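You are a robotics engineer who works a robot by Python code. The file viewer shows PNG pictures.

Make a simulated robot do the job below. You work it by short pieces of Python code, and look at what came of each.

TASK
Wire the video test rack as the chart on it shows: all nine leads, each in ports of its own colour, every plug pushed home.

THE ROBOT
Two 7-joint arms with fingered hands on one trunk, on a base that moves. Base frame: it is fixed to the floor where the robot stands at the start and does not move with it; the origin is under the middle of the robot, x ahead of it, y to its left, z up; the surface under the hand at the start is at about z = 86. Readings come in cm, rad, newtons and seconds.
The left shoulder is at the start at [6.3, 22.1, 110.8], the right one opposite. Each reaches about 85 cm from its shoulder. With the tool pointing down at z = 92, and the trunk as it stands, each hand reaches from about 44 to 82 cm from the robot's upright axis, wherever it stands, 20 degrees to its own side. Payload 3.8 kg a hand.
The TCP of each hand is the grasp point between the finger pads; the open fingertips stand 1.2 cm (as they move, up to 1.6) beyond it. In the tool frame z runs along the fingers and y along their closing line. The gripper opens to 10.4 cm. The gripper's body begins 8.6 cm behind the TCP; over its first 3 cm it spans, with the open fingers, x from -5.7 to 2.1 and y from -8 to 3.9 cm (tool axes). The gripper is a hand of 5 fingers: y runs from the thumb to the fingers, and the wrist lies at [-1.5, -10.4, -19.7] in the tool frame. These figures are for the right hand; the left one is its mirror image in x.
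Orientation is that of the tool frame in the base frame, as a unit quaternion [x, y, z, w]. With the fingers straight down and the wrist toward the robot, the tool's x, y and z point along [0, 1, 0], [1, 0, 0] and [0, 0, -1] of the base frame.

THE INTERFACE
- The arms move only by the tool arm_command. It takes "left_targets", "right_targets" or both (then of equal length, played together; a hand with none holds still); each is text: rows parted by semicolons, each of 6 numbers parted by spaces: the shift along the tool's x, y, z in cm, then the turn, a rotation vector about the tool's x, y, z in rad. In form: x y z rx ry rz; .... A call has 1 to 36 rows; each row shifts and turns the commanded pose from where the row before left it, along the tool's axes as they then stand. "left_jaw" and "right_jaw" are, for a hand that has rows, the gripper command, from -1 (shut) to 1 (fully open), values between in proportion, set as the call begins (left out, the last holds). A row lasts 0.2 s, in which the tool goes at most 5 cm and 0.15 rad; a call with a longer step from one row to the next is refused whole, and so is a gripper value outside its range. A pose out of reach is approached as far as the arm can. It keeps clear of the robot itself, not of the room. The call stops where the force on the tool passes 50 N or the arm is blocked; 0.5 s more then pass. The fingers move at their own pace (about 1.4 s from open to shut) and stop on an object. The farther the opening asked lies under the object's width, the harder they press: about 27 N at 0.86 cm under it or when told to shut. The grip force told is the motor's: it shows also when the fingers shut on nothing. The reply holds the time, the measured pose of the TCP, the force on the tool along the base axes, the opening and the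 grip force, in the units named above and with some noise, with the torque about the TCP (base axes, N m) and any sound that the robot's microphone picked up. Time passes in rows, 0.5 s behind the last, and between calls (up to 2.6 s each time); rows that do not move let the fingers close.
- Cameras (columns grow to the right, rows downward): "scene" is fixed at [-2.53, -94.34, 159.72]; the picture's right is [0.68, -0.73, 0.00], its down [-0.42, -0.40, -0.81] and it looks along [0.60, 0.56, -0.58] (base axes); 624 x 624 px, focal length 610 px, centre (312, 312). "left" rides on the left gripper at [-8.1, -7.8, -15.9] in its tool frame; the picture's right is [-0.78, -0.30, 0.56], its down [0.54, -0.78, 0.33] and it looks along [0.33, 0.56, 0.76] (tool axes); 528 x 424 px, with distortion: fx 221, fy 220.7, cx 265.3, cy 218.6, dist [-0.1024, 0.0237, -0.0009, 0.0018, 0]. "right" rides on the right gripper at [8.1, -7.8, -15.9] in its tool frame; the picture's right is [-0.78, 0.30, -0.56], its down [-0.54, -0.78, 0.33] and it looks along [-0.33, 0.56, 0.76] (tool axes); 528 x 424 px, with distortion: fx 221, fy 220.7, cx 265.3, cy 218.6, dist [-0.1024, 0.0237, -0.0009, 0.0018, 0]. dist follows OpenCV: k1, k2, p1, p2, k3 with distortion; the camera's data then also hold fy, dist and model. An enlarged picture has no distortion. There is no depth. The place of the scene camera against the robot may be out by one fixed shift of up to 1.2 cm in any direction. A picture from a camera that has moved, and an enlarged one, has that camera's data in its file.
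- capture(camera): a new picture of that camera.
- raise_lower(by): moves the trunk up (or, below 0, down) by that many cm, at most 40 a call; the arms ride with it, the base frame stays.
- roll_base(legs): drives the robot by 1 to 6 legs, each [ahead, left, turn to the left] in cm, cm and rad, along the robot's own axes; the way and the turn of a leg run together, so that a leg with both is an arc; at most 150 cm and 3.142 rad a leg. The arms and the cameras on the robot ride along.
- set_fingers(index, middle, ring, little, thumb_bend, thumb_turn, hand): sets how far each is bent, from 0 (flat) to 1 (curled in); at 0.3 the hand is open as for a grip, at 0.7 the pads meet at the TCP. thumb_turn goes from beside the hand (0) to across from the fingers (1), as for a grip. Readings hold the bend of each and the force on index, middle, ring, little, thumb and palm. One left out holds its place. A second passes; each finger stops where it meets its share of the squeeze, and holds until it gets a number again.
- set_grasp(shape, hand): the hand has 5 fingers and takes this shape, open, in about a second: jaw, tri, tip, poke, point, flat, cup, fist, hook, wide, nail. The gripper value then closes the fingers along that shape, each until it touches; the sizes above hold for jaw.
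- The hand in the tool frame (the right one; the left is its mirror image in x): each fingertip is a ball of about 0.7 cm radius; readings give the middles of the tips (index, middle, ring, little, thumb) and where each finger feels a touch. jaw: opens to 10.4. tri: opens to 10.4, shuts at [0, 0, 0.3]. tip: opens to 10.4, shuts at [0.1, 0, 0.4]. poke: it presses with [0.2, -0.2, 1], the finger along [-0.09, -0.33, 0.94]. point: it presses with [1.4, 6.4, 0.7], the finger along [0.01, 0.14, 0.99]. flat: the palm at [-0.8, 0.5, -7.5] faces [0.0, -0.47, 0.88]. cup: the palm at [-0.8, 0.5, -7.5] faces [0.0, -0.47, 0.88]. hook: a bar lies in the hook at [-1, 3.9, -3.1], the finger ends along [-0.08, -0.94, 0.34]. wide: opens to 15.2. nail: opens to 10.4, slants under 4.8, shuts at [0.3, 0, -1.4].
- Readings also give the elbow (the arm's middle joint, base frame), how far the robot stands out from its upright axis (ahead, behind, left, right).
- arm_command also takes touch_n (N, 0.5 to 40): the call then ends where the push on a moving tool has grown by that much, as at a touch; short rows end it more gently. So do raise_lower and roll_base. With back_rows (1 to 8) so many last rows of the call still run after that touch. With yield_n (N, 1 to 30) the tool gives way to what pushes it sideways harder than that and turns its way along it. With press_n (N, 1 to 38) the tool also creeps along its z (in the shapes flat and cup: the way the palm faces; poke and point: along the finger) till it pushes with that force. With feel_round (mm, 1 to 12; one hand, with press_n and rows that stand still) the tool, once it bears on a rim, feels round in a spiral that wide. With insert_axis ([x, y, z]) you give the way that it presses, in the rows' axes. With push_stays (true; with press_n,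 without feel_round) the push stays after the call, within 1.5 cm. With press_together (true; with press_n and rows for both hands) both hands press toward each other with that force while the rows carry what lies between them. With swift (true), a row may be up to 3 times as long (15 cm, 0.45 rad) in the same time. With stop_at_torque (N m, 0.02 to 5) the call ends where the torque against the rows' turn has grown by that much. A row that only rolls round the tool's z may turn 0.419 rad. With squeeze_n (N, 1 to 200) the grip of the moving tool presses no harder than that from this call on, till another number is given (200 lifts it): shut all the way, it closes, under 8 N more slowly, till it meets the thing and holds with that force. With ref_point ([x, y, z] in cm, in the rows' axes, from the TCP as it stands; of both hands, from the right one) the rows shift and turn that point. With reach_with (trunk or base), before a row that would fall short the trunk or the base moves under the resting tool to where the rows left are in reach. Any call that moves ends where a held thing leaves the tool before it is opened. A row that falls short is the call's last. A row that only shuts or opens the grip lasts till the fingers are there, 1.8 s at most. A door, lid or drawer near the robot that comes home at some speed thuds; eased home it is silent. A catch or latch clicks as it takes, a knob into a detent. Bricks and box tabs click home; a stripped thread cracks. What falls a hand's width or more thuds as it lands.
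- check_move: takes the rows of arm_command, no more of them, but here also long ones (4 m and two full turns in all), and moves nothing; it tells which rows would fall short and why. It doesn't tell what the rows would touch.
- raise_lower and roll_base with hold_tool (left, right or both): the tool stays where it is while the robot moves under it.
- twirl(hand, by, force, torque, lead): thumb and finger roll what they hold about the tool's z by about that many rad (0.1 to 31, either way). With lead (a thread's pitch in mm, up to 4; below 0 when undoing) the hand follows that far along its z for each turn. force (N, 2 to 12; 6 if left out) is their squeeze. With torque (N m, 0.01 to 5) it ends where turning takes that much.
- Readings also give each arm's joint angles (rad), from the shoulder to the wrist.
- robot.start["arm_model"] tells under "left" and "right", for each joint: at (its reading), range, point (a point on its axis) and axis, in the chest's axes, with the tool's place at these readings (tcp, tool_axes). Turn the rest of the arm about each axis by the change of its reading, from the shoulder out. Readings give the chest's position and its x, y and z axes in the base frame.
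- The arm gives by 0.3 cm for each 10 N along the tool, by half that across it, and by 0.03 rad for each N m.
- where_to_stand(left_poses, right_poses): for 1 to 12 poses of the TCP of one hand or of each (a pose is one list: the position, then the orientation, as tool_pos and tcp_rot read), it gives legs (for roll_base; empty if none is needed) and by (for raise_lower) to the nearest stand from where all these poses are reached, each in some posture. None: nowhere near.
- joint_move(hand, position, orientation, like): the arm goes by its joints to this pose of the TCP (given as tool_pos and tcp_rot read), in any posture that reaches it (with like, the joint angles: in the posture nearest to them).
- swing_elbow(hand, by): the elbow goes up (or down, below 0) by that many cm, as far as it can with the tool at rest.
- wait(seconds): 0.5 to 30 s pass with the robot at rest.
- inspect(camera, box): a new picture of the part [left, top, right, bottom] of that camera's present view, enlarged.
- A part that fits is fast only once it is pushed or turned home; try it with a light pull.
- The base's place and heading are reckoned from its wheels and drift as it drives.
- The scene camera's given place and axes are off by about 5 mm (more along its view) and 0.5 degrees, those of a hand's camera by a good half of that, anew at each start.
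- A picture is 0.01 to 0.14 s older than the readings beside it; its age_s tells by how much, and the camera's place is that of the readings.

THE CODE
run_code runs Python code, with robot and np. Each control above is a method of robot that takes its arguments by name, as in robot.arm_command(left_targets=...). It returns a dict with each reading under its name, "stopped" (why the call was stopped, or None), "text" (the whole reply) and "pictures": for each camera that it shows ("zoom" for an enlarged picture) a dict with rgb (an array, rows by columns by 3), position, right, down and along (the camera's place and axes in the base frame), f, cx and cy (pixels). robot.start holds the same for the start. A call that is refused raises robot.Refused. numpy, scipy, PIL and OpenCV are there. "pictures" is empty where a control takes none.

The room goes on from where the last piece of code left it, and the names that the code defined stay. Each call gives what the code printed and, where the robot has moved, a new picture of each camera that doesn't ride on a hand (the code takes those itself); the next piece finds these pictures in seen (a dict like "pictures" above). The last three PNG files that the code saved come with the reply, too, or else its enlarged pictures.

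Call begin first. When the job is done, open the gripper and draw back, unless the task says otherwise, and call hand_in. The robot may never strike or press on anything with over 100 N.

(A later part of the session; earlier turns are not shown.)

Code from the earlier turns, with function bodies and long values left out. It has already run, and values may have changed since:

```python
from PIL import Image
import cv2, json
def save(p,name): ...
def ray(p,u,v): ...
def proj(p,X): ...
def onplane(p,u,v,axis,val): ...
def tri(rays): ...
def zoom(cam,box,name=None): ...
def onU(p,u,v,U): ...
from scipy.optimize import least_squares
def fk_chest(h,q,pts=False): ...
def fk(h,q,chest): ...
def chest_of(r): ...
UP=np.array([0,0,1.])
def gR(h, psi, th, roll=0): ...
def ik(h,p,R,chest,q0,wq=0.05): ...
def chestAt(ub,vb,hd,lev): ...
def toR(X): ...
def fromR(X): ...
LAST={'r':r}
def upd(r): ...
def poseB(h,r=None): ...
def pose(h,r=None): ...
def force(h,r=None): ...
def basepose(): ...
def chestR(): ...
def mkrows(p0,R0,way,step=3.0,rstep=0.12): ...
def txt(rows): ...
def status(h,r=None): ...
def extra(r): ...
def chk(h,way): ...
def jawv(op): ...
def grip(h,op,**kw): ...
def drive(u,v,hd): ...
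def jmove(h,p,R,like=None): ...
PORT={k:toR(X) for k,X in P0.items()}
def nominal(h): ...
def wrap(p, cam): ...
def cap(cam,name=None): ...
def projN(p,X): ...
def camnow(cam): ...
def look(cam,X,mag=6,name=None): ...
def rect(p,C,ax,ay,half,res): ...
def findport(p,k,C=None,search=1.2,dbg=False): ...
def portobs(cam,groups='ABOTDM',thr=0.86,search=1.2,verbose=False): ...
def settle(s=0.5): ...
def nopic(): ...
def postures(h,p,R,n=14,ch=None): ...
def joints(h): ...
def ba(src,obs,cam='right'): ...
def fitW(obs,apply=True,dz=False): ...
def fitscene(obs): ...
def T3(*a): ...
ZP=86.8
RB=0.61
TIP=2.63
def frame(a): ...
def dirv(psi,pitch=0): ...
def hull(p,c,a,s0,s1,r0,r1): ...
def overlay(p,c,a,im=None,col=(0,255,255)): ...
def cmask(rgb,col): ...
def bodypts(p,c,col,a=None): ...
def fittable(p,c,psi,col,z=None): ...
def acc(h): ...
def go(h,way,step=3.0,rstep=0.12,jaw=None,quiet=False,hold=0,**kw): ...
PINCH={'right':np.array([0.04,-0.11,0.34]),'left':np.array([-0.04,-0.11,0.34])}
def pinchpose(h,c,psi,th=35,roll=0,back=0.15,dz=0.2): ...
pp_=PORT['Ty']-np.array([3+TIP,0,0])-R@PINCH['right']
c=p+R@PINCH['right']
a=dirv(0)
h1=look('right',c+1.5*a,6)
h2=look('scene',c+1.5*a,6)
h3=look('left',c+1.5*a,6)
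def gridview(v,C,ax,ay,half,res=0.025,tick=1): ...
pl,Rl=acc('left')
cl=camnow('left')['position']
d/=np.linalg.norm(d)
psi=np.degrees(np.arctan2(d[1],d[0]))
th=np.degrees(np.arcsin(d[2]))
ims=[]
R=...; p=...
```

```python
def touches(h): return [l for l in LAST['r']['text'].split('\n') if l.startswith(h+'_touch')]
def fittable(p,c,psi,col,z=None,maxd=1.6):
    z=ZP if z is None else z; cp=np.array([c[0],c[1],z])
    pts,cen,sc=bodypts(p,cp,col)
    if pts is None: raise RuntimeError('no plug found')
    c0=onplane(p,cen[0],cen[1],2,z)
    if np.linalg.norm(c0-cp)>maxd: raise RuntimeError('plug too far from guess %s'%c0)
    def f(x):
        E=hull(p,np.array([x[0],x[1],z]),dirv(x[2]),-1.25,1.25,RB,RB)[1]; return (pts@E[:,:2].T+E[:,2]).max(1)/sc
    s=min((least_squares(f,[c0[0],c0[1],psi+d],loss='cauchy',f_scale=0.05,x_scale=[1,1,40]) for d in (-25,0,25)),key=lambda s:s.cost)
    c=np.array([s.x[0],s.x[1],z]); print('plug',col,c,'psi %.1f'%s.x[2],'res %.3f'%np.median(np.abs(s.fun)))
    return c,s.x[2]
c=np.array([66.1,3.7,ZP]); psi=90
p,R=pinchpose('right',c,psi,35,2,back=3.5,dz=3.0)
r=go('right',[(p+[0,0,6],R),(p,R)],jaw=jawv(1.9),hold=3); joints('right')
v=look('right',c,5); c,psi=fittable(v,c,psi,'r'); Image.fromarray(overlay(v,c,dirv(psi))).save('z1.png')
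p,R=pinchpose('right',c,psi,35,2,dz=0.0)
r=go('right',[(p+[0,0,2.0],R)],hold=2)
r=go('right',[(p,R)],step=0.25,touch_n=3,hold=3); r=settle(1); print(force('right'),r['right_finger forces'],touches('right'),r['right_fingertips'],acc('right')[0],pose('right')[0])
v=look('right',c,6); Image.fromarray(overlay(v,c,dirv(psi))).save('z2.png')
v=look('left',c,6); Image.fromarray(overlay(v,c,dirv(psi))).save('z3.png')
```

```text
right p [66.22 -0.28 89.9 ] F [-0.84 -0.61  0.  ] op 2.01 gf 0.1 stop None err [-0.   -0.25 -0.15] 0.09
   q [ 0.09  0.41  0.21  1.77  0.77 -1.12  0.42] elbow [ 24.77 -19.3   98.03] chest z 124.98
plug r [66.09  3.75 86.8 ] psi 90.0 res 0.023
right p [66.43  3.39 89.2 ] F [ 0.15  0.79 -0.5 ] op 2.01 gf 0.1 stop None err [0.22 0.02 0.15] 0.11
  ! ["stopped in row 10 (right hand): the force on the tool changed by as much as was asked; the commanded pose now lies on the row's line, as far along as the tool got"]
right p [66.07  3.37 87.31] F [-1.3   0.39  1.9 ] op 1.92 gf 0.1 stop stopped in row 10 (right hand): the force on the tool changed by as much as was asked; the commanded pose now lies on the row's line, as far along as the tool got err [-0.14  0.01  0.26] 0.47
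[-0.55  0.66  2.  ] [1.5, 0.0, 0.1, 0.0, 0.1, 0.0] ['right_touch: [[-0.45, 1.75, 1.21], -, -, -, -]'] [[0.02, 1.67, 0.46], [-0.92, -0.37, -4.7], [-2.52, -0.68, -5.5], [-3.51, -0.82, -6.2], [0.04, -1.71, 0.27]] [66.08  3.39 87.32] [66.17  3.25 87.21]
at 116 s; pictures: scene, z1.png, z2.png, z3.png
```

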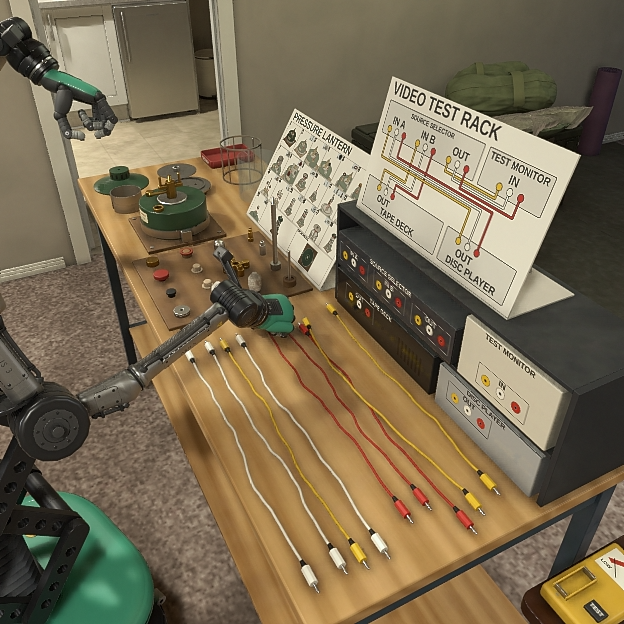

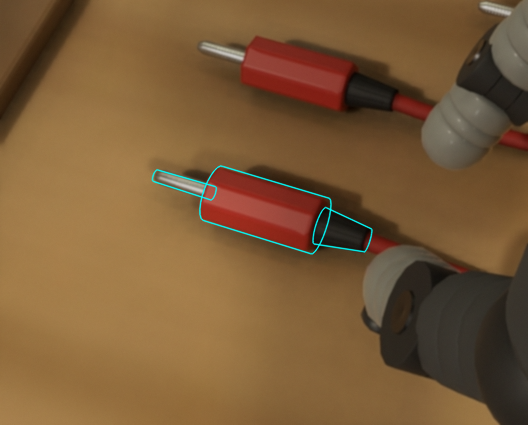

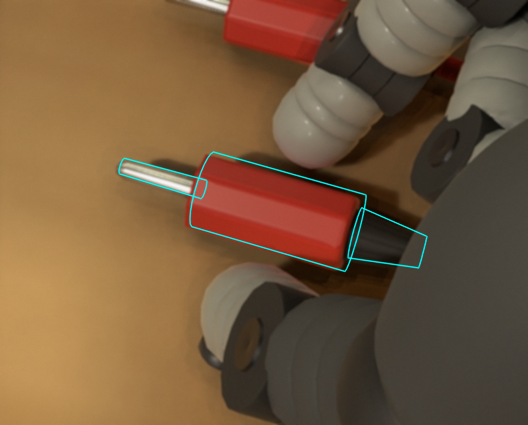

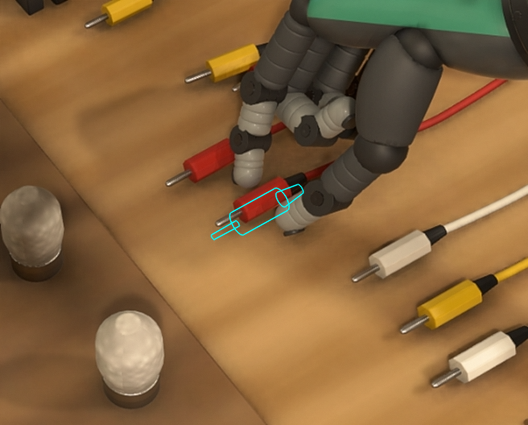

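```python
p,R=pinchpose('right',c,psi,35,-3,dz=0.1)
r=go('right',[(p+[0,0,0.5],R)],hold=1)
r=go('right',[(p,R)],step=0.2,touch_n=4,hold=3); r=settle(0.6); print(force('right'),r['right_finger forces'],touches('right'),r['right_fingertips'],acc('right')[0])
r=grip('right',0,squeeze_n=5); r=settle(0.5)
print(r['right_opening'],r['right_gripper_force'],r['right_finger forces'],r['right_fingertips'][0],r['right_fingertips'][4],force('right'),touches('right'))
def handview(h,half=(3.2,2.0),res=0.0125,th=35,roll=0):
    p,R=acc(h); t=np.radians(th); sx=1 if h=='right' else -1
    a=R@np.array([sx*np.cos(t),0,np.sin(t)]); c=p+R@PINCH[h]; v=look(h,c+0.5*a,6)
    return gridview(v,c+0.5*a,-a*sx,-R[:,1],half,res,0.5)
ims=[handview('right')]
p,R=acc('right'); r=go('right',[(p+[0,0,1.5],R)],step=0.5,hold=2)
for i in range(3):
    ims.append(handview('right')); print(r['t'],r['right_opening'],r['right_finger forces'],touches('right')); r=settle(5)
Image.fromarray(np.vstack([np.hstack(ims[:2]),np.hstack(ims[2:])])).save('z1.png')
```

```text
right p [66.28  3.33 87.54] F [-0.81 -0.71 -1.  ] op 1.94 gf 0.1 stop None err [ 0.09 -0.04 -0.12] 0.23
right p [66.38  3.43 87.35] F [ 0.48 -0.47  3.2 ] op 1.72 gf 0.0 stop None err [0.19 0.07 0.19] 0.27
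[-0.46 -0.8   3.9 ] [0.1, 0.0, 0.0, 0.0, 3.2, 0.0] ['right_touch: [-, -, -, -, [-0.52, -1.91, 1.16]]'] [[0.07, 1.68, 0.44], [-0.92, -0.37, -4.7], [-2.52, -0.68, -5.5], [-3.51, -0.82, -6.2], [0.0, -1.75, 0.27]] [66.4   3.43 87.36]
0.37 4.8 [6.3, 0.1, 0.0, 0.0, 6.2, 0.0] [0.28, 0.91, 0.64] [0.0, -1.25, 0.34] [-0.07  0.19  3.1 ] ['right_touch: [[0.08, 0.43, 0.58], -, -, -, [0.01, -0.8, 0.58]]']
right p [66.2   3.53 88.83] F [ 0.09  0.35 -0.4 ] op 0.22 gf 2.3 stop None err [ 0.01 -0.04 -0.01] 0.11
121.7 0.22 [3.6, 0.0, 0.0, 0.1, 3.7, 0.0] ['right_touch: [[-0.12, 0.37, 0.72], -, -, -, [-0.1, -0.67, 0.64]]']
126.7 0.22 [3.7, 0.0, 0.1, 0.0, 3.8, 0.0] ['right_touch: [[-0.08, 0.38, 0.77], -, -, -, [-0.14, -0.74, 0.57]]']
131.7 0.22 [3.8, 0.1, 0.0, 0.1, 3.8, 0.1] ['right_touch: [[-0.06, 0.42, 0.7], -, -, -, [-0.09, -0.76, 0.66]]']
at 137 s; pictures: scene, z1.png
```

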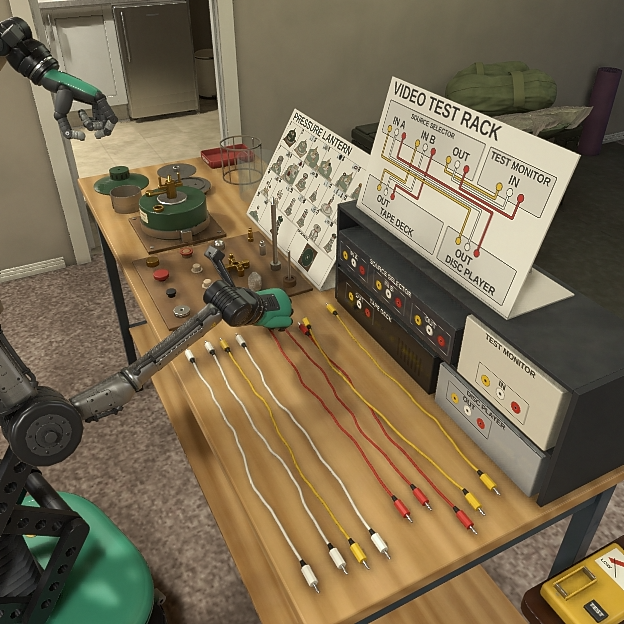

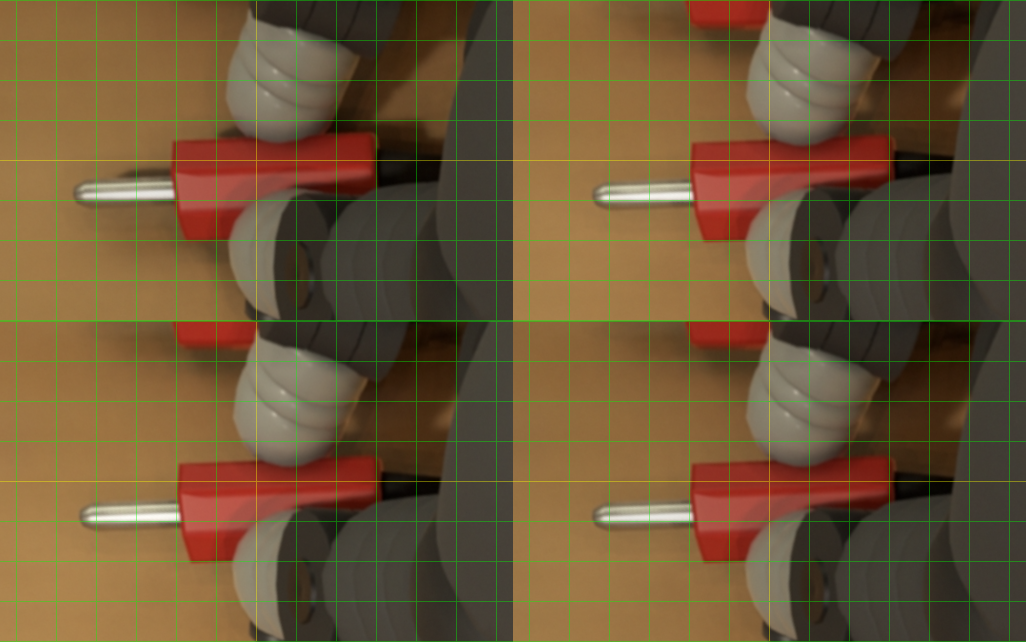

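```python
ims=[]
for p,ps in [([67.5,2.5,89.5],75),([69.5,1,90],60),([71.5,-0.5,90],45),([73.5,-2,90.3],30)]:
    r=go('right',[(np.array(p,float),gR('right',ps,35))],step=1,rstep=0.05,hold=3)
    print(r['right_finger forces'],touches('right'),r['right_torque'])
    ims.append(handview('right'))
    if r['stopped']: break
while len(ims)<4: ims.append(ims[0]*0)
Image.fromarray(np.vstack([np.hstack(ims[:2]),np.hstack(ims[2:])])).save('z1.png')
v=look('left',acc('right')[0],3,'z2.png')
```

```text
right p [67.44  2.38 89.43] F [-0.28 -0.42 -0.8 ] op 0.22 gf 2.8 stop None err [-0.06 -0.12 -0.07] 0.32
[3.8, 0.0, 0.0, 0.0, 3.8, 0.0] ['right_touch: [[-0.13, 0.43, 0.66], -, -, -, [-0.05, -0.75, 0.63]]'] [0.03, -0.01, -0.02]
right p [69.52  1.04 89.86] F [-0.57 -0.2  -0.8 ] op 0.22 gf 3.5 stop None err [ 0.02  0.04 -0.14] 0.24
[3.7, 0.1, 0.0, 0.1, 3.8, 0.0] ['right_touch: [[-0.1, 0.41, 0.66], -, -, -, [-0.15, -0.71, 0.59]]'] [0.01, 0.0, 0.0]
right p [71.68 -0.59 90.16] F [-0.    0.32 -0.7 ] op 0.22 gf 3.0 stop None err [ 0.18 -0.09  0.16] 0.39
[3.6, 0.0, 0.1, 0.0, 3.7, 0.1] ['right_touch: [[-0.13, 0.4, 0.75], -, -, -, [-0.14, -0.67, 0.62]]'] [-0.01, 0.03, -0.02]
right p [73.53 -1.92 90.23] F [ 0.29 -0.53 -0.4 ] op 0.22 gf 2.9 stop None err [ 0.03  0.08 -0.07] 0.18
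[3.6, 0.0, 0.1, 0.1, 3.6, 0.0] ['right_touch: [[-0.06, 0.33, 0.61], -, -, -, [-0.09, -0.8, 0.54]]'] [-0.03, -0.02, 0.01]
at 144 s; pictures: scene, z1.png, z2.png
```

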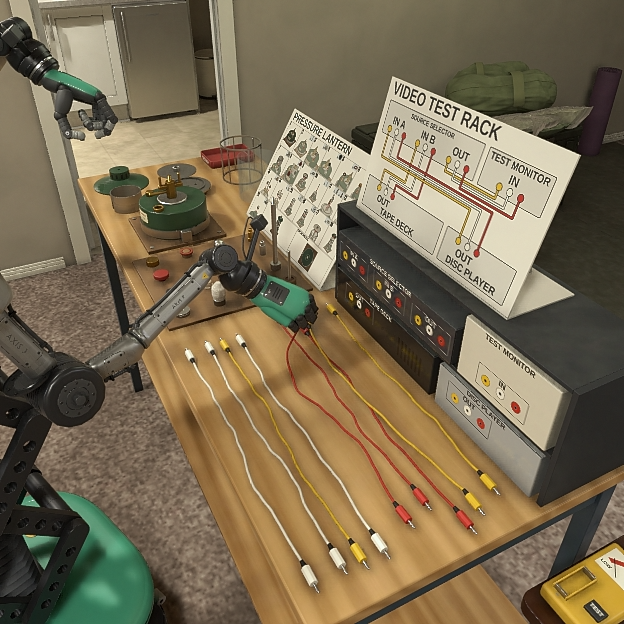

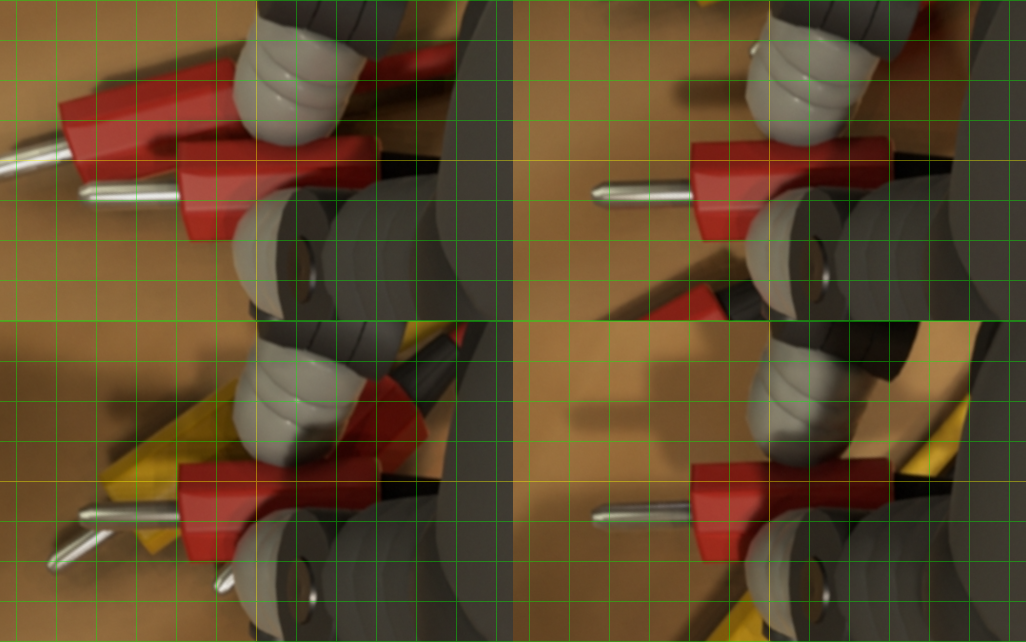

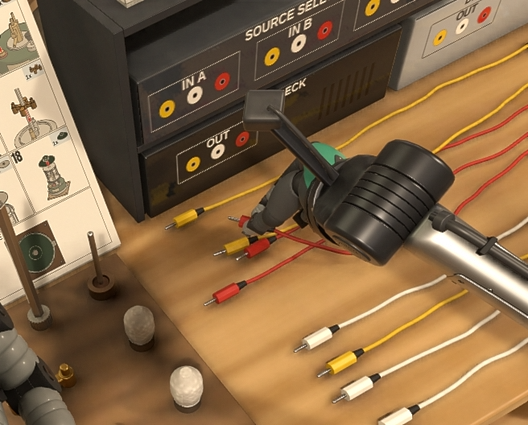

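```python
R=gR('right',90,35,-2)
r=go('right',[([70,1,90],gR('right',60,35)),([65.2,3.6,89],R)],step=1.5,rstep=0.08,hold=1)
r=go('right',[([65.2,3.6,87.4],R)],step=0.4,touch_n=2.5,hold=1)
r=grip('right',1.9); r=settle(0.5)
r=go('right',[([65.2,3.4,90.5],R),([73,-5,90.5],R)],hold=3)
v=look('right',[73,-0.5,ZP],4,'z1.png')
im=gridview(v,[73,-1,ZP],[0,-1,0],[-1,0,0],(6,5),0.02); Image.fromarray(im).save('z2.png')
```

```text
right p [65.09  3.75 88.93] F [-0.7  0.5  0. ] op 0.2 gf 2.6 stop None err [-0.11  0.15 -0.07] 0.54
right p [65.2   3.57 87.55] F [-0.35  0.41 -0.2 ] op 0.2 gf 3.1 stop None err [-0.   -0.03  0.15] 0.25
right p [72.96 -4.99 90.64] F [-0.32 -0.    0.  ] op 2.13 gf 0.1 stop None err [-0.04  0.01  0.14] 0.57
at 153 s; pictures: scene, z1.png, z2.png
```

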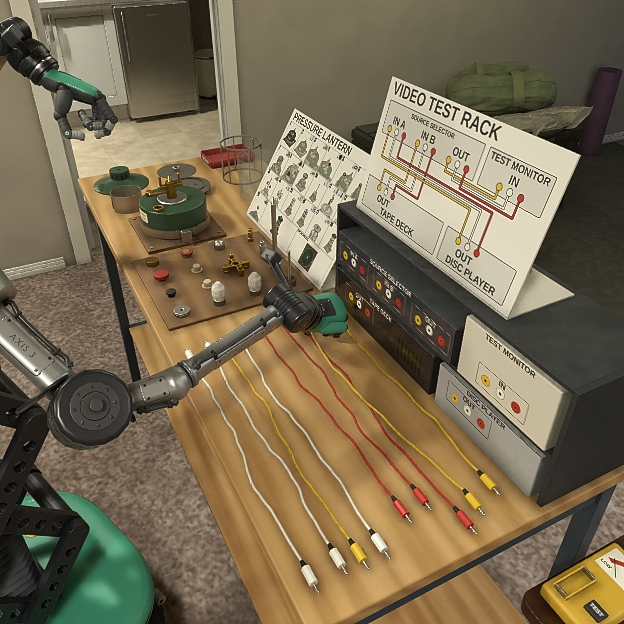

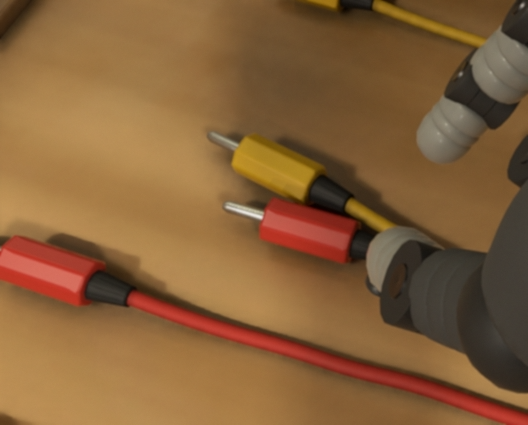

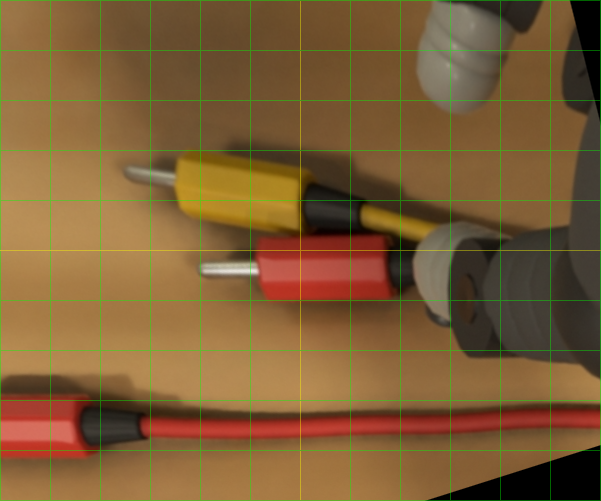

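```python
R=gR('right',55,35,-1); th_=np.array(LAST['r']['right_fingertips'][4]); print(th_)
def tcp_for(pt,xy,z,R):
    p=np.array([xy[0],xy[1],0.])-R@pt; p[2]=z; return p
p=tcp_for(th_,[72.95,2.05],87.5,R)
r=go('right',[(p+[0,0,3],R)],hold=2)
r=go('right',[(p+[0,0,1.6],R)],hold=2)
r=go('right',[(p,R)],step=0.3,touch_n=2,hold=1); print(touches('right'))
if not r['stopped']:
    r=go('right',[(p+[2.3,-0.5,0],R)],step=0.4,touch_n=3,hold=1); print(touches('right'))
p,_=acc('right')
r=go('right',[(p+[-0.3,0,3],R),(p+[-0.3,0,3]-3.5*dirv(55),R)],hold=3)
v=look('right',[74.5,-0.3,ZP],4)
im=gridview(v,[73,-1,ZP],[0,-1,0],[-1,0,0],(6,5),0.02); Image.fromarray(im).save('z2.png')
```

```text
[ 0.   -1.82  0.29]
right p [74.39  0.84 90.45] F [-0.04  0.41 -0.6 ] op 2.1 gf 0.0 stop None err [ 0.05 -0.04 -0.05] 0.08
right p [74.42  0.89 88.98] F [-0.03  0.09 -0.1 ] op 2.1 gf 0.1 stop None err [ 0.08  0.02 -0.12] 0.17
right p [74.31  0.8  87.57] F [0.09 0.03 0.  ] op 2.1 gf 0.0 stop None err [-0.03 -0.07  0.07] 0.56
[]
right p [76.62  0.36 87.64] F [0.18 0.38 0.1 ] op 2.1 gf 0.1 stop None err [-0.02 -0.01  0.14] 0.25
[]
right p [74.31 -2.38 90.32] F [ 0.07 -0.19  0.2 ] op 2.1 gf 0.1 stop None err [ 0.01  0.13 -0.32] 0.13
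at 160 s; pictures: scene, z2.png
```

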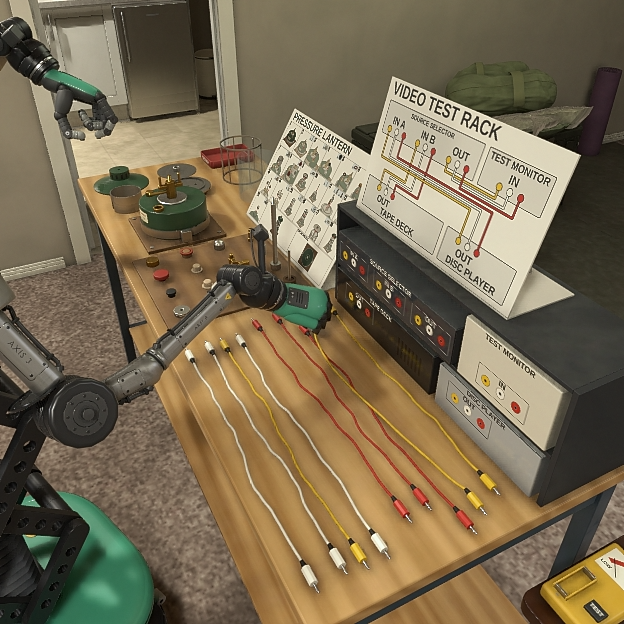

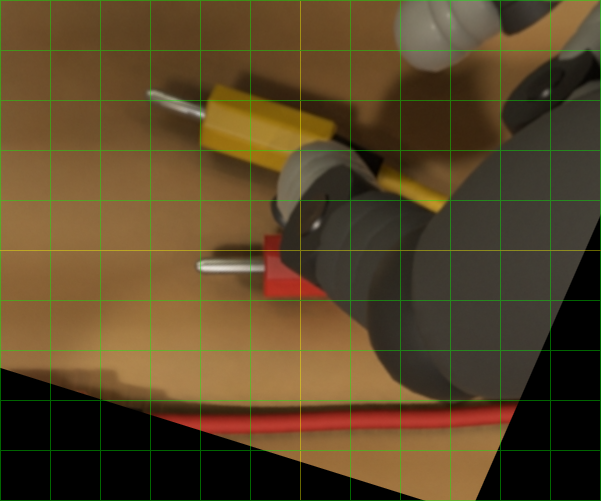

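```python
SG={'right':1,'left':-1}
def survey(h,c,psi,col,back=4.0,dz=3.0,side=0.6,via=None,maxd=1.6,th=35,name='z1.png'):
    c=np.array([c[0],c[1],ZP]); p,R=pinchpose(h,c,psi,th,0,back=back,dz=dz); p=p-side*R[:,1]
    r=go(h,(via or [])+[(p,R)],hold=3,quiet=True)
    if r['stopped']: raise RuntimeError('stopped')
    v=look(h,c,4.5); save(v,name); c,psi=fittable(v,c,psi,col,maxd=maxd)
    Image.fromarray(overlay(v,c,dirv(psi))).save(name); return c,psi
def pick(h,c,psi,op=1.8,shift=0.0,back=0.15,th=35,roll=0,sq=5,zt=87.25):
    p,R=pinchpose(h,c,psi,th,roll*SG[h],back=back); p[2]=zt; p=p+shift*R[:,1]
    r=go(h,[(np.r_[p[:2],acc(h)[0][2]],R),(p+[0,0,1.7],R)],jaw=jawv(op),hold=3,quiet=True)
    if r['stopped']: raise RuntimeError('stopped')
    r=go(h,[(p+[0,0,0.6],R)],step=0.4,touch_n=2.5,hold=1,quiet=True)
    if not r['stopped']: r=go(h,[(p,R)],step=0.2,touch_n=3,hold=3)
    z=acc(h)[0][2]; print(' down z %.2f'%z,force(h),LAST['r'][h+'_finger forces'],touches(h))
    if z>zt+0.35: raise RuntimeError('stopped high')
    r=grip(h,0,squeeze_n=sq); r=settle(0.5); im0=handview(h,th=th)
    p,R=acc(h); r=go(h,[(p+[0,0,1.6],R)],step=0.5,hold=2,quiet=True)
    print(' held',r[h+'_opening'],r[h+'_finger forces'],r[h+'_fingertips'][0],r[h+'_fingertips'][4],touches(h))
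    Image.fromarray(np.hstack([im0,handview(h,th=th)])).save('z2.png')
c,psi=survey('right',[75.3,-0.4],71,'y')
pick('right',c,psi,op=1.6,shift=0.1)
```

```text
plug y [75.26 -0.25 86.8 ] psi 71.6 res 0.012
right p [75.32 -0.56 87.37] F [ 0.95  0.01 -0.4 ] op 1.77 gf 0.0 stop None err [-0.02  0.12  0.12] 0.4
 down z 87.37 [ 0.95  0.01 -0.4 ] [0.0, 0.1, 0.0, 0.0, 0.1, 0.0] []
 held 0.57 [4.4, 0.0, 0.0, 0.0, 4.0, 0.0] [0.03, 0.91, 0.37] [-0.05, -1.21, 0.22] ['right_touch: [[0.02, 0.44, 0.66], -, -, -, [-0.03, -0.68, 0.53]]']
at 168 s; pictures: scene, z1.png, z2.png
```

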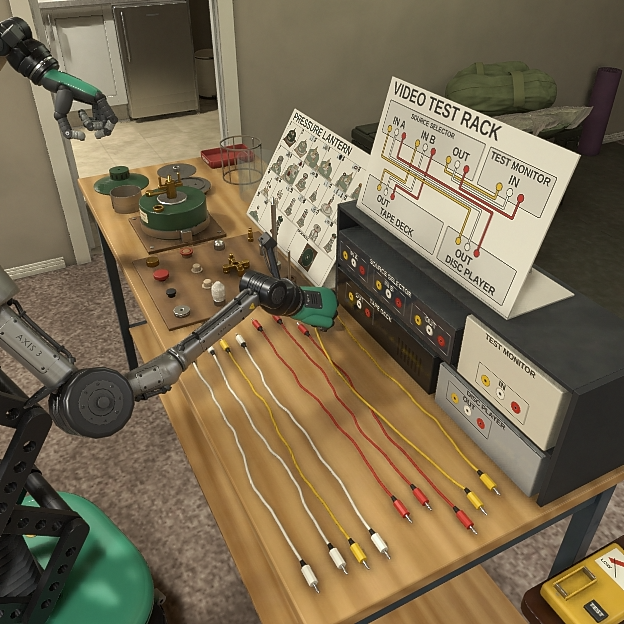

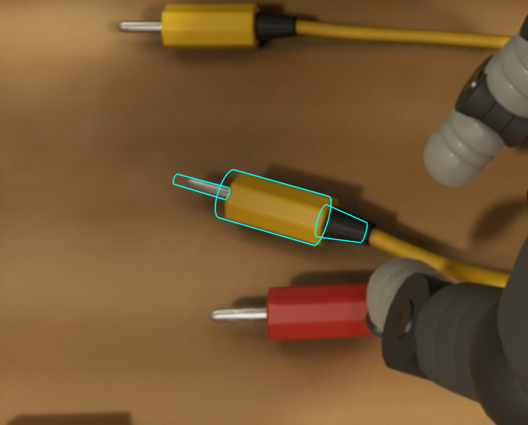

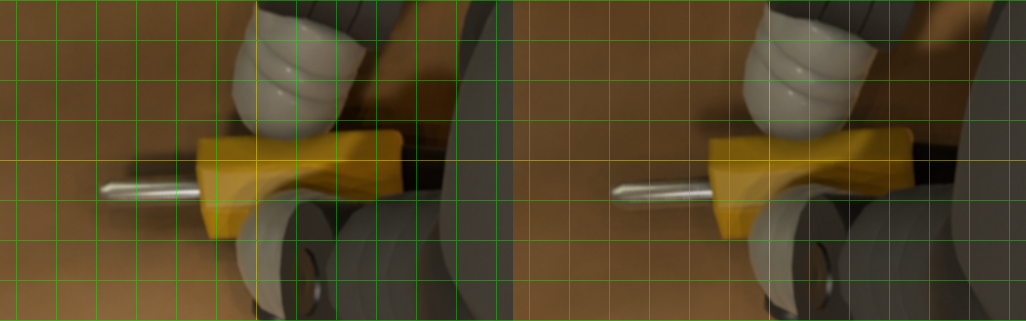

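```python
R=gR('right',0,35)
pp_=PORT['Ty']-np.array([2+TIP,0,0])-R@PINCH['right']+[0,0,0.3]
r=go('right',[([76,-1,91.3],gR('right',55,35)),([77.5,-1,91.5],gR('right',20,35)),(pp_,R)],step=1,rstep=0.05,hold=3); joints('right'); print(touches('right'))
p,R=acc('right'); c=p+R@PINCH['right']-[0,0,0.3]; a=dirv(0)
h1=look('right',c+2.5*a,6); h2=look('scene',c+2.5*a,6); h3=look('left',c+2.5*a,6)
for i,v in enumerate((h1,h2,h3)): save(v,'z%d.png'%(i+1))
```

```text
! ['stopped in row 14 (right hand): the held thing left the tool; the commanded pose is now the measured one']
right p [76.57 -0.98 91.44] F [ 0.89 -0.43  0.4 ] op 0.0 gf 1.1 stop stopped in row 14 (right hand): the held thing left the tool; the commanded pose is now the measured one err [-2.28  0.13 -0.07] 37.65
   q [ 0.37  0.33 -0.1   1.59 -0.19 -1.22  1.59] elbow [ 31.   -13.2   99.49] chest z 125.02
[]
at 172 s; pictures: scene, z1.png, z2.png, z3.png
```

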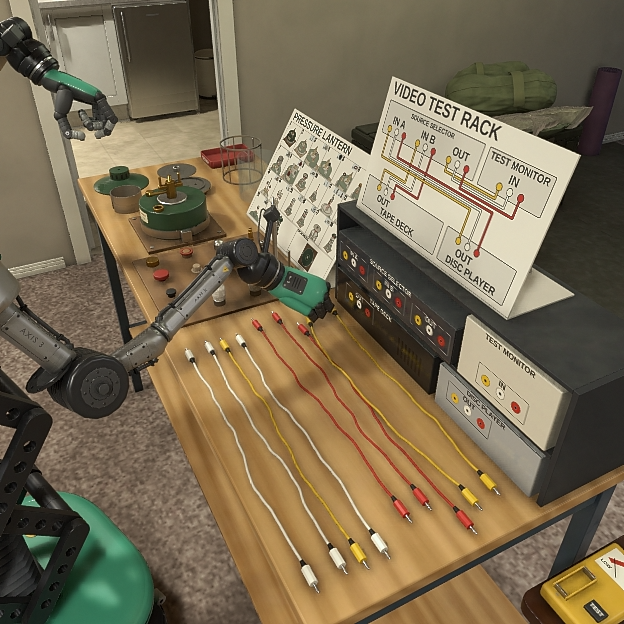

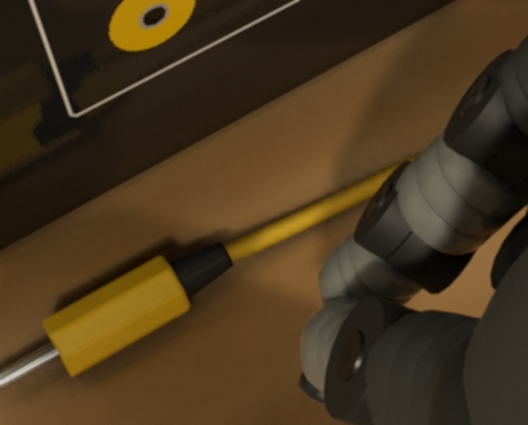

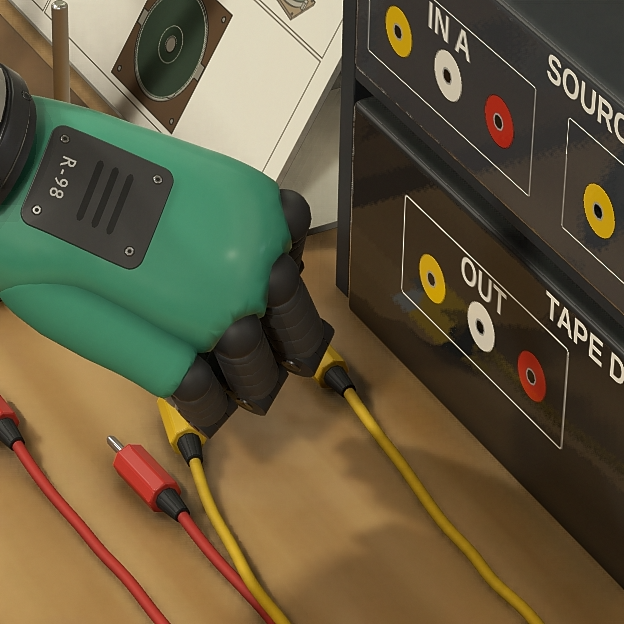

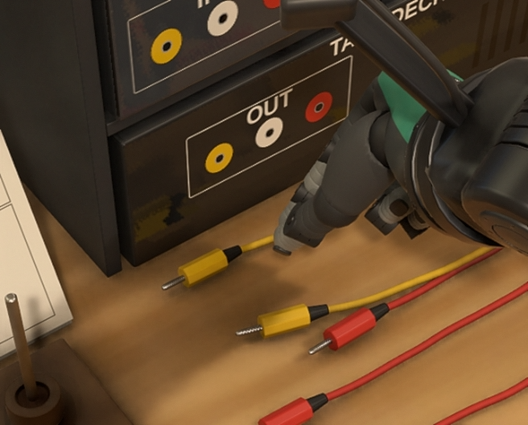

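```python
r=grip('right',1.1,squeeze_n=15)
R=gR('right',20,35)
r=go('right',[([77.8,-8,90],R),([77.8,-8,87.7],R)],hold=2)
r=settle(2); F0=force('right'); print('F0',F0)
for z in (87.4,87.25,87.1,86.95,86.8):
    p,_=acc('right'); r=go('right',[([p[0],p[1],z],None)] if z>87.3 else [(p+[0,0,-0.15],None)],step=0.1,hold=6,quiet=True)
    print('z %.2f'%acc('right')[0][2],force('right')-F0,r['right_finger forces'],r['right_fingertips'][0],r['right_fingertips'][4],touches('right'))
p,_=acc('right')
for i in range(5):
    r=go('right',[(acc('right')[0]+0.25*dirv(200),None)],step=0.1,hold=0,quiet=True); print(acc('right')[0],force('right')-F0,r['right_finger forces'])
r=go('right',[(acc('right')[0]+[0,0,3],None)],hold=2)
nopic()
```

```text
right p [77.91 -8.11 87.59] F [0.25 0.51 0.4 ] op 1.2 gf 0.1 stop None err [ 0.11 -0.11 -0.11] 0.39
F0 [0.21 0.92 0.7 ]
z 87.46 [-0.3  -0.95 -0.8 ] [0.0, 0.0, 0.0, 0.1, 0.0, 0.1] [0.12, 1.31, 0.42] [0.01, -1.33, 0.31] []
z 87.27 [-0.33 -0.86 -0.3 ] [0.0, 0.1, 0.1, 0.0, 0.0, 0.1] [0.12, 1.31, 0.42] [0.01, -1.33, 0.31] []
z 87.22 [ 0.47 -1.64  2.3 ] [0.0, 0.1, 0.0, 0.1, 2.3, 0.0] [0.12, 1.31, 0.42] [0.01, -1.33, 0.31] ['right_touch: [-, -, -, -, [-0.54, -1.48, 1.07]]']
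z 87.21 [ 0.48 -0.47  4.1 ] [0.0, 0.0, 0.1, 0.0, 5.1, 0.1] [0.12, 1.31, 0.42] [0.13, -1.26, 0.33] ['right_touch: [-, -, -, -, [-0.51, -1.45, 1.15]]']
z 87.25 [-0.07 -1.61  6.5 ] [0.0, 0.0, 0.0, 0.0, 7.1, 0.0] [0.12, 1.31, 0.42] [0.08, -1.3, 0.25] ['right_touch: [-, -, -, -, [-0.61, -1.48, 1.25]]']
[77.8  -8.17 87.23] [ 2.48 -0.72  5.2 ] [0.1, 0.0, 0.1, 0.0, 5.6, 0.1]
[77.61 -8.23 87.26] [1.58 0.34 7.  ] [0.0, 0.0, 0.1, 0.0, 7.5, 0.0]
[77.34 -8.31 87.21] [ 1.94 -0.38  5.4 ] [0.0, 0.0, 0.1, 0.1, 6.8, 0.0]
[77.13 -8.28 87.28] [2.24 0.26 6.2 ] [0.0, 0.1, 0.0, 0.1, 6.9, 0.1]
[76.83 -8.47 87.31] [ 2.1  -0.54  6.1 ] [0.0, 0.1, 0.0, 0.0, 6.8, 0.0]
right p [76.8  -8.37 89.91] F [ 0.57  0.2  -0.6 ] op 1.31 gf 0.3 stop None err [-0.03  0.1  -0.4 ]
at 191 s; pictures: scene, none.png
```

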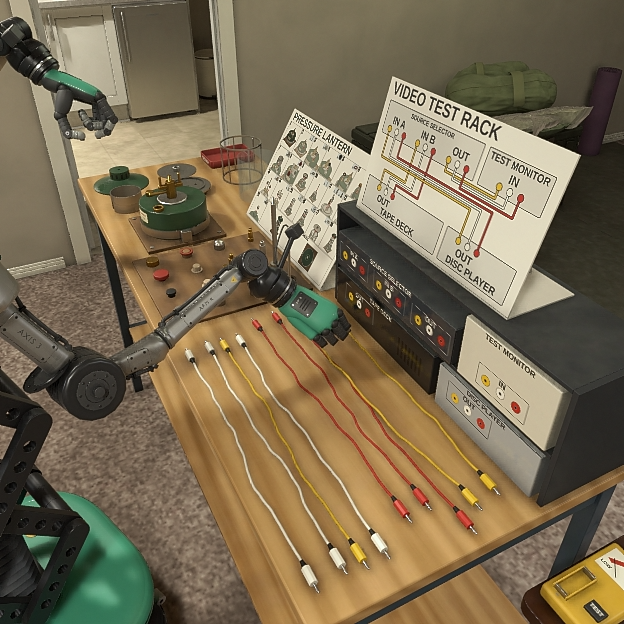

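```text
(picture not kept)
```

```python
import re
def touchpts(h):
    t=touches(h)
    if not t: return [None]*5
    return eval(t[0].split(':',1)[1].replace('-,','None,').replace('-]','None]'))
r=go('right',[([72,-4,94],gR('right',60,25)),([57,6.3,92],gR('right',90,10))],hold=1)
for th,roll in ((0,-3),(0,3),(-15,-3),(-15,3),(12,-3),(12,3)):
    R=gR('right',90,th,roll)
    r=go('right',[([57,6.3,88.2],R)],hold=1,quiet=True)
    r=go('right',[([57,6.3,86.8],R)],step=0.15,touch_n=2.5,quiet=True); r=settle(0.6)
    p,Ra=acc('right'); T=touchpts('right'); tips=np.array(r['right_fingertips'])
    print(th,roll,'z %.2f'%p[2],'centres above bench',np.round([(p+Ra@tips[i])[2]-85.98 for i in (0,4)],2),[(i,t,np.round(-(Ra@(np.array(t)-tips[i]))[2],2),np.round((p+Ra@t)[2],2)) for i,t in enumerate(T) if t])
    r=go('right',[(p+[0,0,1],None)],quiet=True)
r=go('right',[([60,3,94],gR('right',90,10))],hold=1)
nopic()
```

```text
right p [56.89  6.2  91.75] F [-0.32  0.31 -0.6 ] op 1.31 gf 0.1 stop None err [-0.11 -0.1  -0.25] 0.4
  ! ["stopped in row 10 (right hand): the force on the tool changed by as much as was asked; the commanded pose now lies on the row's line, as far along as the tool got"]
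0 -3 z 87.28 centres above bench [0.95 0.91] [(4, [0.27, -1.72, 1.24], np.float64(0.94), np.float64(85.94))]
  ! ["stopped in row 10 (right hand): the force on the tool changed by as much as was asked; the commanded pose now lies on the row's line, as far along as the tool got"]
0 3 z 87.28 centres above bench [0.71 1.  ] [(0, [0.43, 1.39, 1.29], np.float64(0.77), np.float64(85.92))]
  ! ["stopped in row 9 (right hand): the force on the tool changed by as much as was asked; the commanded pose now lies on the row's line, as far along as the tool got"]
-15 -3 z 87.43 centres above bench [1.2  1.09] [(4, [0.25, -1.79, 1.22], np.float64(0.98), np.float64(86.09))]
  ! ["stopped in row 9 (right hand): the force on the tool changed by as much as was asked; the commanded pose now lies on the row's line, as far along as the tool got"]
-15 3 z 87.34 centres above bench [0.9  1.13] [(0, [0.37, 1.45, 1.17], np.float64(0.83), np.float64(86.04))]
  ! ["stopped in row 8 (right hand): the force on the tool changed by as much as was asked; the commanded pose now lies on the row's line, as far along as the tool got"]
12 -3 z 87.31 centres above bench [1.05 0.96] [(4, [-0.6, -1.53, 1.27], np.float64(1.08), np.float64(85.86))]
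  ! ["stopped in row 10 (right hand): the force on the tool changed by as much as was asked; the commanded pose now lies on the row's line, as far along as the tool got"]
12 3 z 87.45 centres above bench [1.06 1.25] [(0, [-0.47, 1.36, 1.06], np.float64(0.8), np.float64(86.25))]
right p [59.85  3.1  94.  ] F [-0.67  0.08 -0.3 ] op 1.23 gf 0.0 stop None err [-0.15  0.1  -0.  ] 0.4
at 222 s; pictures: scene, none.png
```

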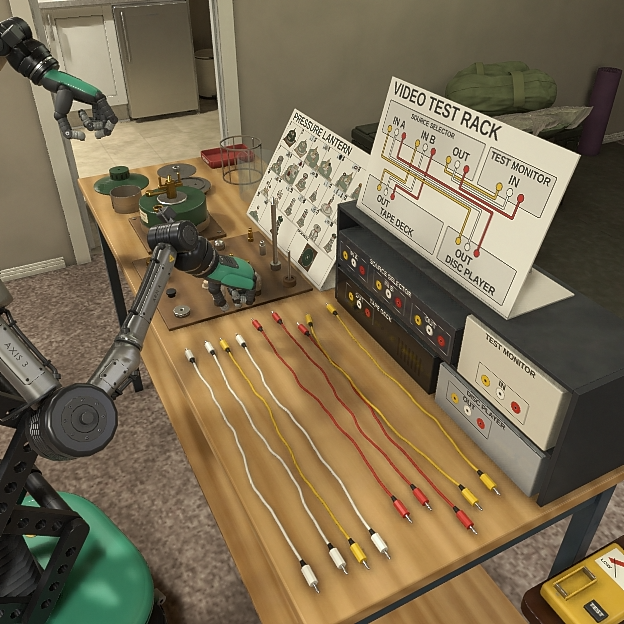

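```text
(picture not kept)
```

```python
def topview(v,cu,cv_,half,res=0.02,z=None): return gridview(v,[cu,cv_,ZP if z is None else z],[0,-1,0],[-1,0,0],half,res)
r=go('right',[([70,-8,95],gR('right',80,30)),([72,-10,93],gR('right',80,35))],hold=3)
v=look('right',[73,-2,ZP],3)
Image.fromarray(topview(v,73,-2,(8,8),0.025)).save('z1.png')
```

```text
right p [ 72.11 -10.08  93.  ] F [-0.17  0.47  0.  ] op 1.23 gf 0.1 stop None err [ 0.11 -0.08  0.  ] 0.31
at 224 s; pictures: scene, z1.png
```

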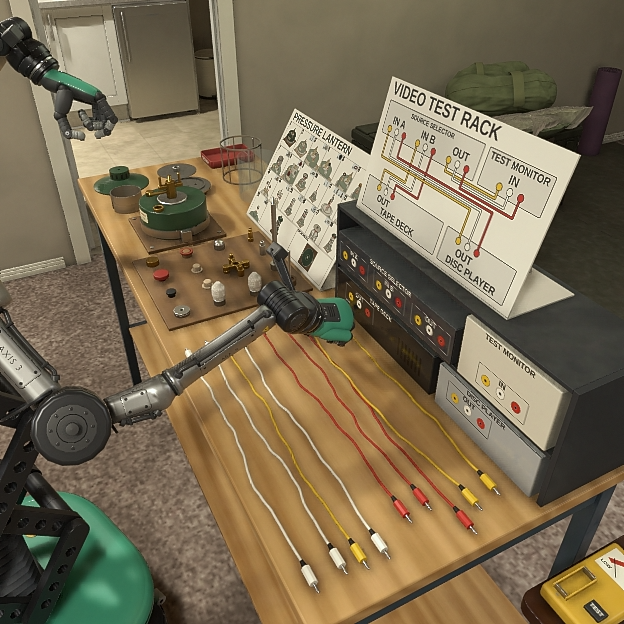

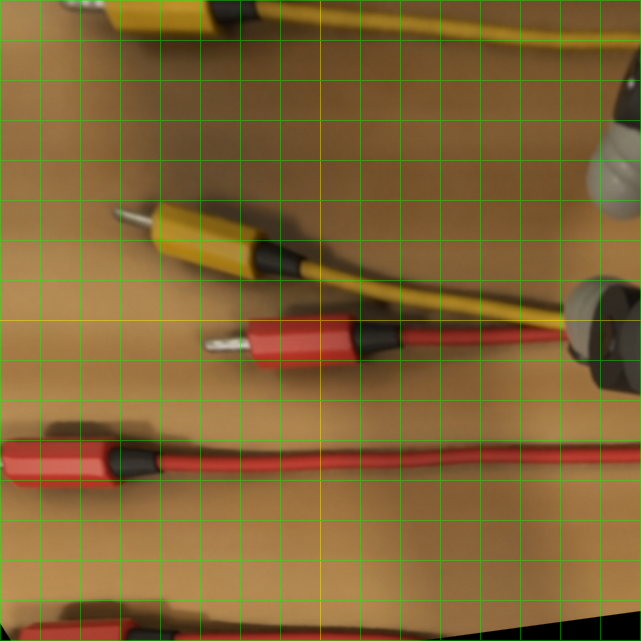

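```python
ZC=86.4
def cableline(v,c,psi,col,half=1.6,wid=1.3):
    a=dirv(psi); b=np.cross(UP,a); im,X,_=rect(v,[c[0],c[1],ZC],a,b,(half,wid),0.02); m=cmask(im,col)
    n,lab,st,cen=cv2.connectedComponentsWithStats(m.astype(np.uint8))
    cand=[i for i in range(1,n) if st[i,4]>800]
    i=min(cand,key=lambda i:abs(cen[i][1]-im.shape[0]/2)); P=X[lab==i]; s=(P-X.mean((0,1)))@a; t=(P-X.mean((0,1)))@b
    k,t0=np.polyfit(s,t,1); q=np.array([c[0],c[1],ZC])+t0*b; ps=psi+np.degrees(np.arctan(k))
    print('cable',q,'psi %.1f'%ps,'width %.2f'%(len(P)*4e-4/(np.ptp(s)+1e-6))); return q,ps
anv,apsi=cableline(v,[69.6,-4],90,'r')
def pick(h,c,psi,op=1.8,shift=0.0,back=0.35,th=35,roll=1,sq=5,zt=87.0):
    p,R=pinchpose(h,c,psi,th,roll*SG[h],back=back); p[2]=zt; p=p+shift*R[:,1]
    r=go(h,[(np.r_[p[:2],acc(h)[0][2]],R),(p+[0,0,1.9],R)],jaw=jawv(op),hold=3,quiet=True)
    if r['stopped']: raise RuntimeError('stopped')
    r=go(h,[(p+[0,0,0.8],R)],step=0.4,touch_n=2.5,hold=1,quiet=True)
    if not r['stopped']: r=go(h,[(p,R)],step=0.2,touch_n=5,hold=3,quiet=True)
    z=acc(h)[0][2]; print(' down z %.2f'%z,force(h),LAST['r'][h+'_finger forces'],touches(h))
    if z>zt+0.6: raise RuntimeError('stopped high')
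    r=grip(h,0,squeeze_n=sq); r=settle(0.5); im0=handview(h,th=th); print(' shut',force(h),r[h+'_finger forces'],touches(h))
    p,R=acc(h); r=go(h,[(p+[0,0,1.8],R)],step=0.5,hold=2,quiet=True)
    print(' held',r[h+'_opening'],r[h+'_finger forces'],r[h+'_fingertips'][0],r[h+'_fingertips'][4],touches(h))
    Image.fromarray(np.hstack([im0,handview(h,th=th)])).save('z2.png')
def cmask(rgb,col):
    f=cv2.GaussianBlur(rgb.astype(np.float32),(0,0),1.0); R_,G_,B_=f[...,0]+1,f[...,1],f[...,2]
    if col=='y': return ((G_-B_)/R_>0.46)&(G_/R_>0.67)&(R_>70)
    if col=='r': return (G_/R_<0.48)&(R_>65)
    return (B_/R_>0.6)&(R_>135)
c,psi=survey('right',[75.0,0.85],73,'y')
pick('right',c,psi)
```

```text
cable [69.64 -4.   86.4 ] psi 92.1 width 0.39
plug y [75.69  0.74 86.8 ] psi 73.0 res 0.106
 down z 87.27 [-0.58  0.43  4.1 ] [3.1, 0.0, 0.0, 0.1, 1.0, 0.0] ['right_touch: [[-0.5, 1.62, 1.14], -, -, -, [-0.49, -1.96, 1.15]]']
 shut [ 0.81 -1.09  3.4 ] [6.7, 0.0, 0.0, 0.1, 5.2, 0.1] ['right_touch: [[-0.12, 0.67, 0.72], -, -, -, [0.06, -0.69, 0.51]]']
 held 0.48 [2.9, 0.1, 0.1, 0.1, 3.1, 0.0] [0.13, 0.94, 0.56] [0.03, -1.24, 0.26] ['right_touch: [[0.06, 0.53, 0.62], -, -, -, [-0.1, -0.67, 0.45]]']
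at 232 s; pictures: scene, z1.png, z2.png
```

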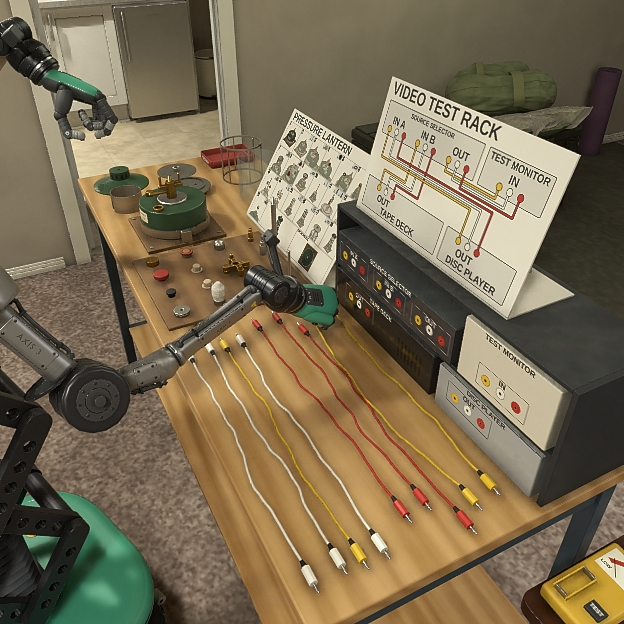

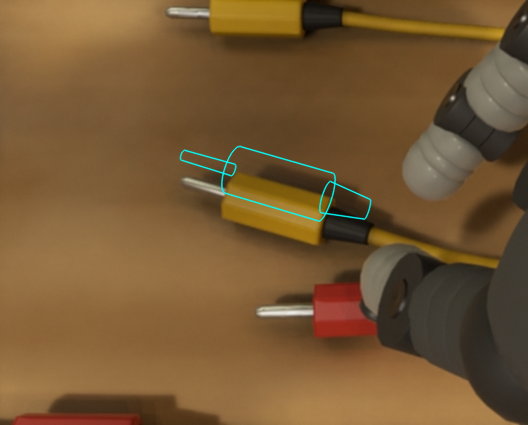

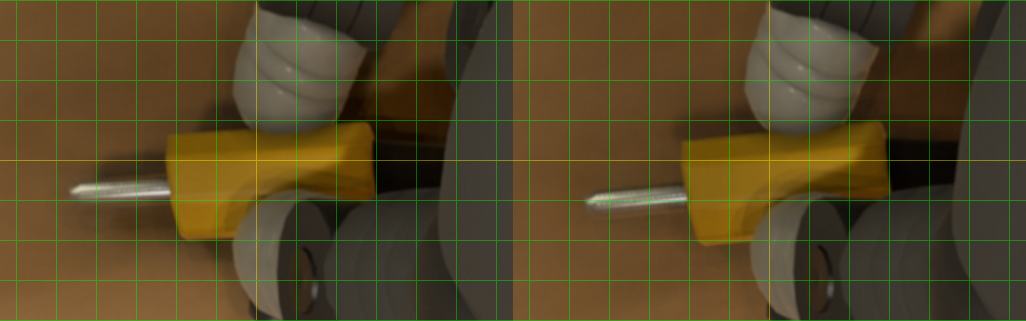

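```python
def cmask(rgb,col):
    f=cv2.GaussianBlur(rgb.astype(np.float32),(0,0),1.0)+1; R_,G_,B_=f[...,0],f[...,1],f[...,2]
    if col=='y': return (B_/G_<0.39)&(G_/R_>0.56)&(R_>60)
    if col=='r': return (G_/R_<0.48)&(R_>60)
    return (B_/R_>0.6)&(R_>120)
p,R=pinchpose('right',anv,apsi-2,35,1,back=0)
p0,R0=acc('right'); p[2]=p0[2]+0.3
r=go('right',[(p0+[0,0,0.3],R0),(p0+[-0.8,-2.5,0.3],R0),(p,R)],step=0.7,rstep=0.05,hold=3)
p[2]=88.1; r=go('right',[(p,R)],step=0.4,hold=2)
ims=[handview('right')]
for i in range(5):
    p,_=acc('right'); r=go('right',[(p+[0,0,-0.17],None)],step=0.09,hold=3,quiet=True)
    print('z %.2f'%acc('right')[0][2],force('right'),r['right_finger forces'],touches('right'),r['stopped'])
    if i in (2,): ims.append(handview('right'))
    if force('right')[2]>7 or r['stopped']: break
ims.append(handview('right'))
Image.fromarray(np.vstack(ims)).save('z1.png')
```

```text
right p [69.86 -4.28 89.14] F [-0.19  0.25  0.1 ] op 0.58 gf 3.6 stop None err [ 0.1  -0.06  0.02] 0.34
right p [69.59 -4.31 88.05] F [-0.43 -0.58 -0.4 ] op 0.58 gf 3.0 stop None err [-0.17 -0.08 -0.05] 0.33
z 87.95 [-0.03 -0.22  0.6 ] [3.0, 0.0, 0.0, 0.1, 2.9, 0.1] ['right_touch: [[-0.03, 0.48, 0.59], -, -, -, [-0.01, -0.71, 0.47]]'] None
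z 87.74 [-0.09 -0.03  0.  ] [3.0, 0.0, 0.0, 0.0, 2.9, 0.0] ['right_touch: [[-0.03, 0.57, 0.57], -, -, -, [-0.01, -0.77, 0.51]]'] None
z 87.60 [ 0.16  0.16 -0.5 ] [3.1, 0.0, 0.0, 0.1, 3.2, 0.0] ['right_touch: [[-0.01, 0.5, 0.62], -, -, -, [-0.04, -0.61, 0.54]]'] None
z 87.36 [-0.19 -0.07  0.9 ] [2.8, 0.1, 0.1, 0.0, 3.0, 0.0] ['right_touch: [[0.05, 0.47, 0.53], -, -, -, [-0.01, -0.72, 0.44]]'] None
z 87.28 [-0.58  0.43  1.4 ] [3.2, 0.1, 0.1, 0.1, 3.5, 0.0] ['right_touch: [[0.05, 0.52, 0.62], -, -, -, [-0.08, -0.73, 0.53]]'] None
at 242 s; pictures: scene, z1.png
```

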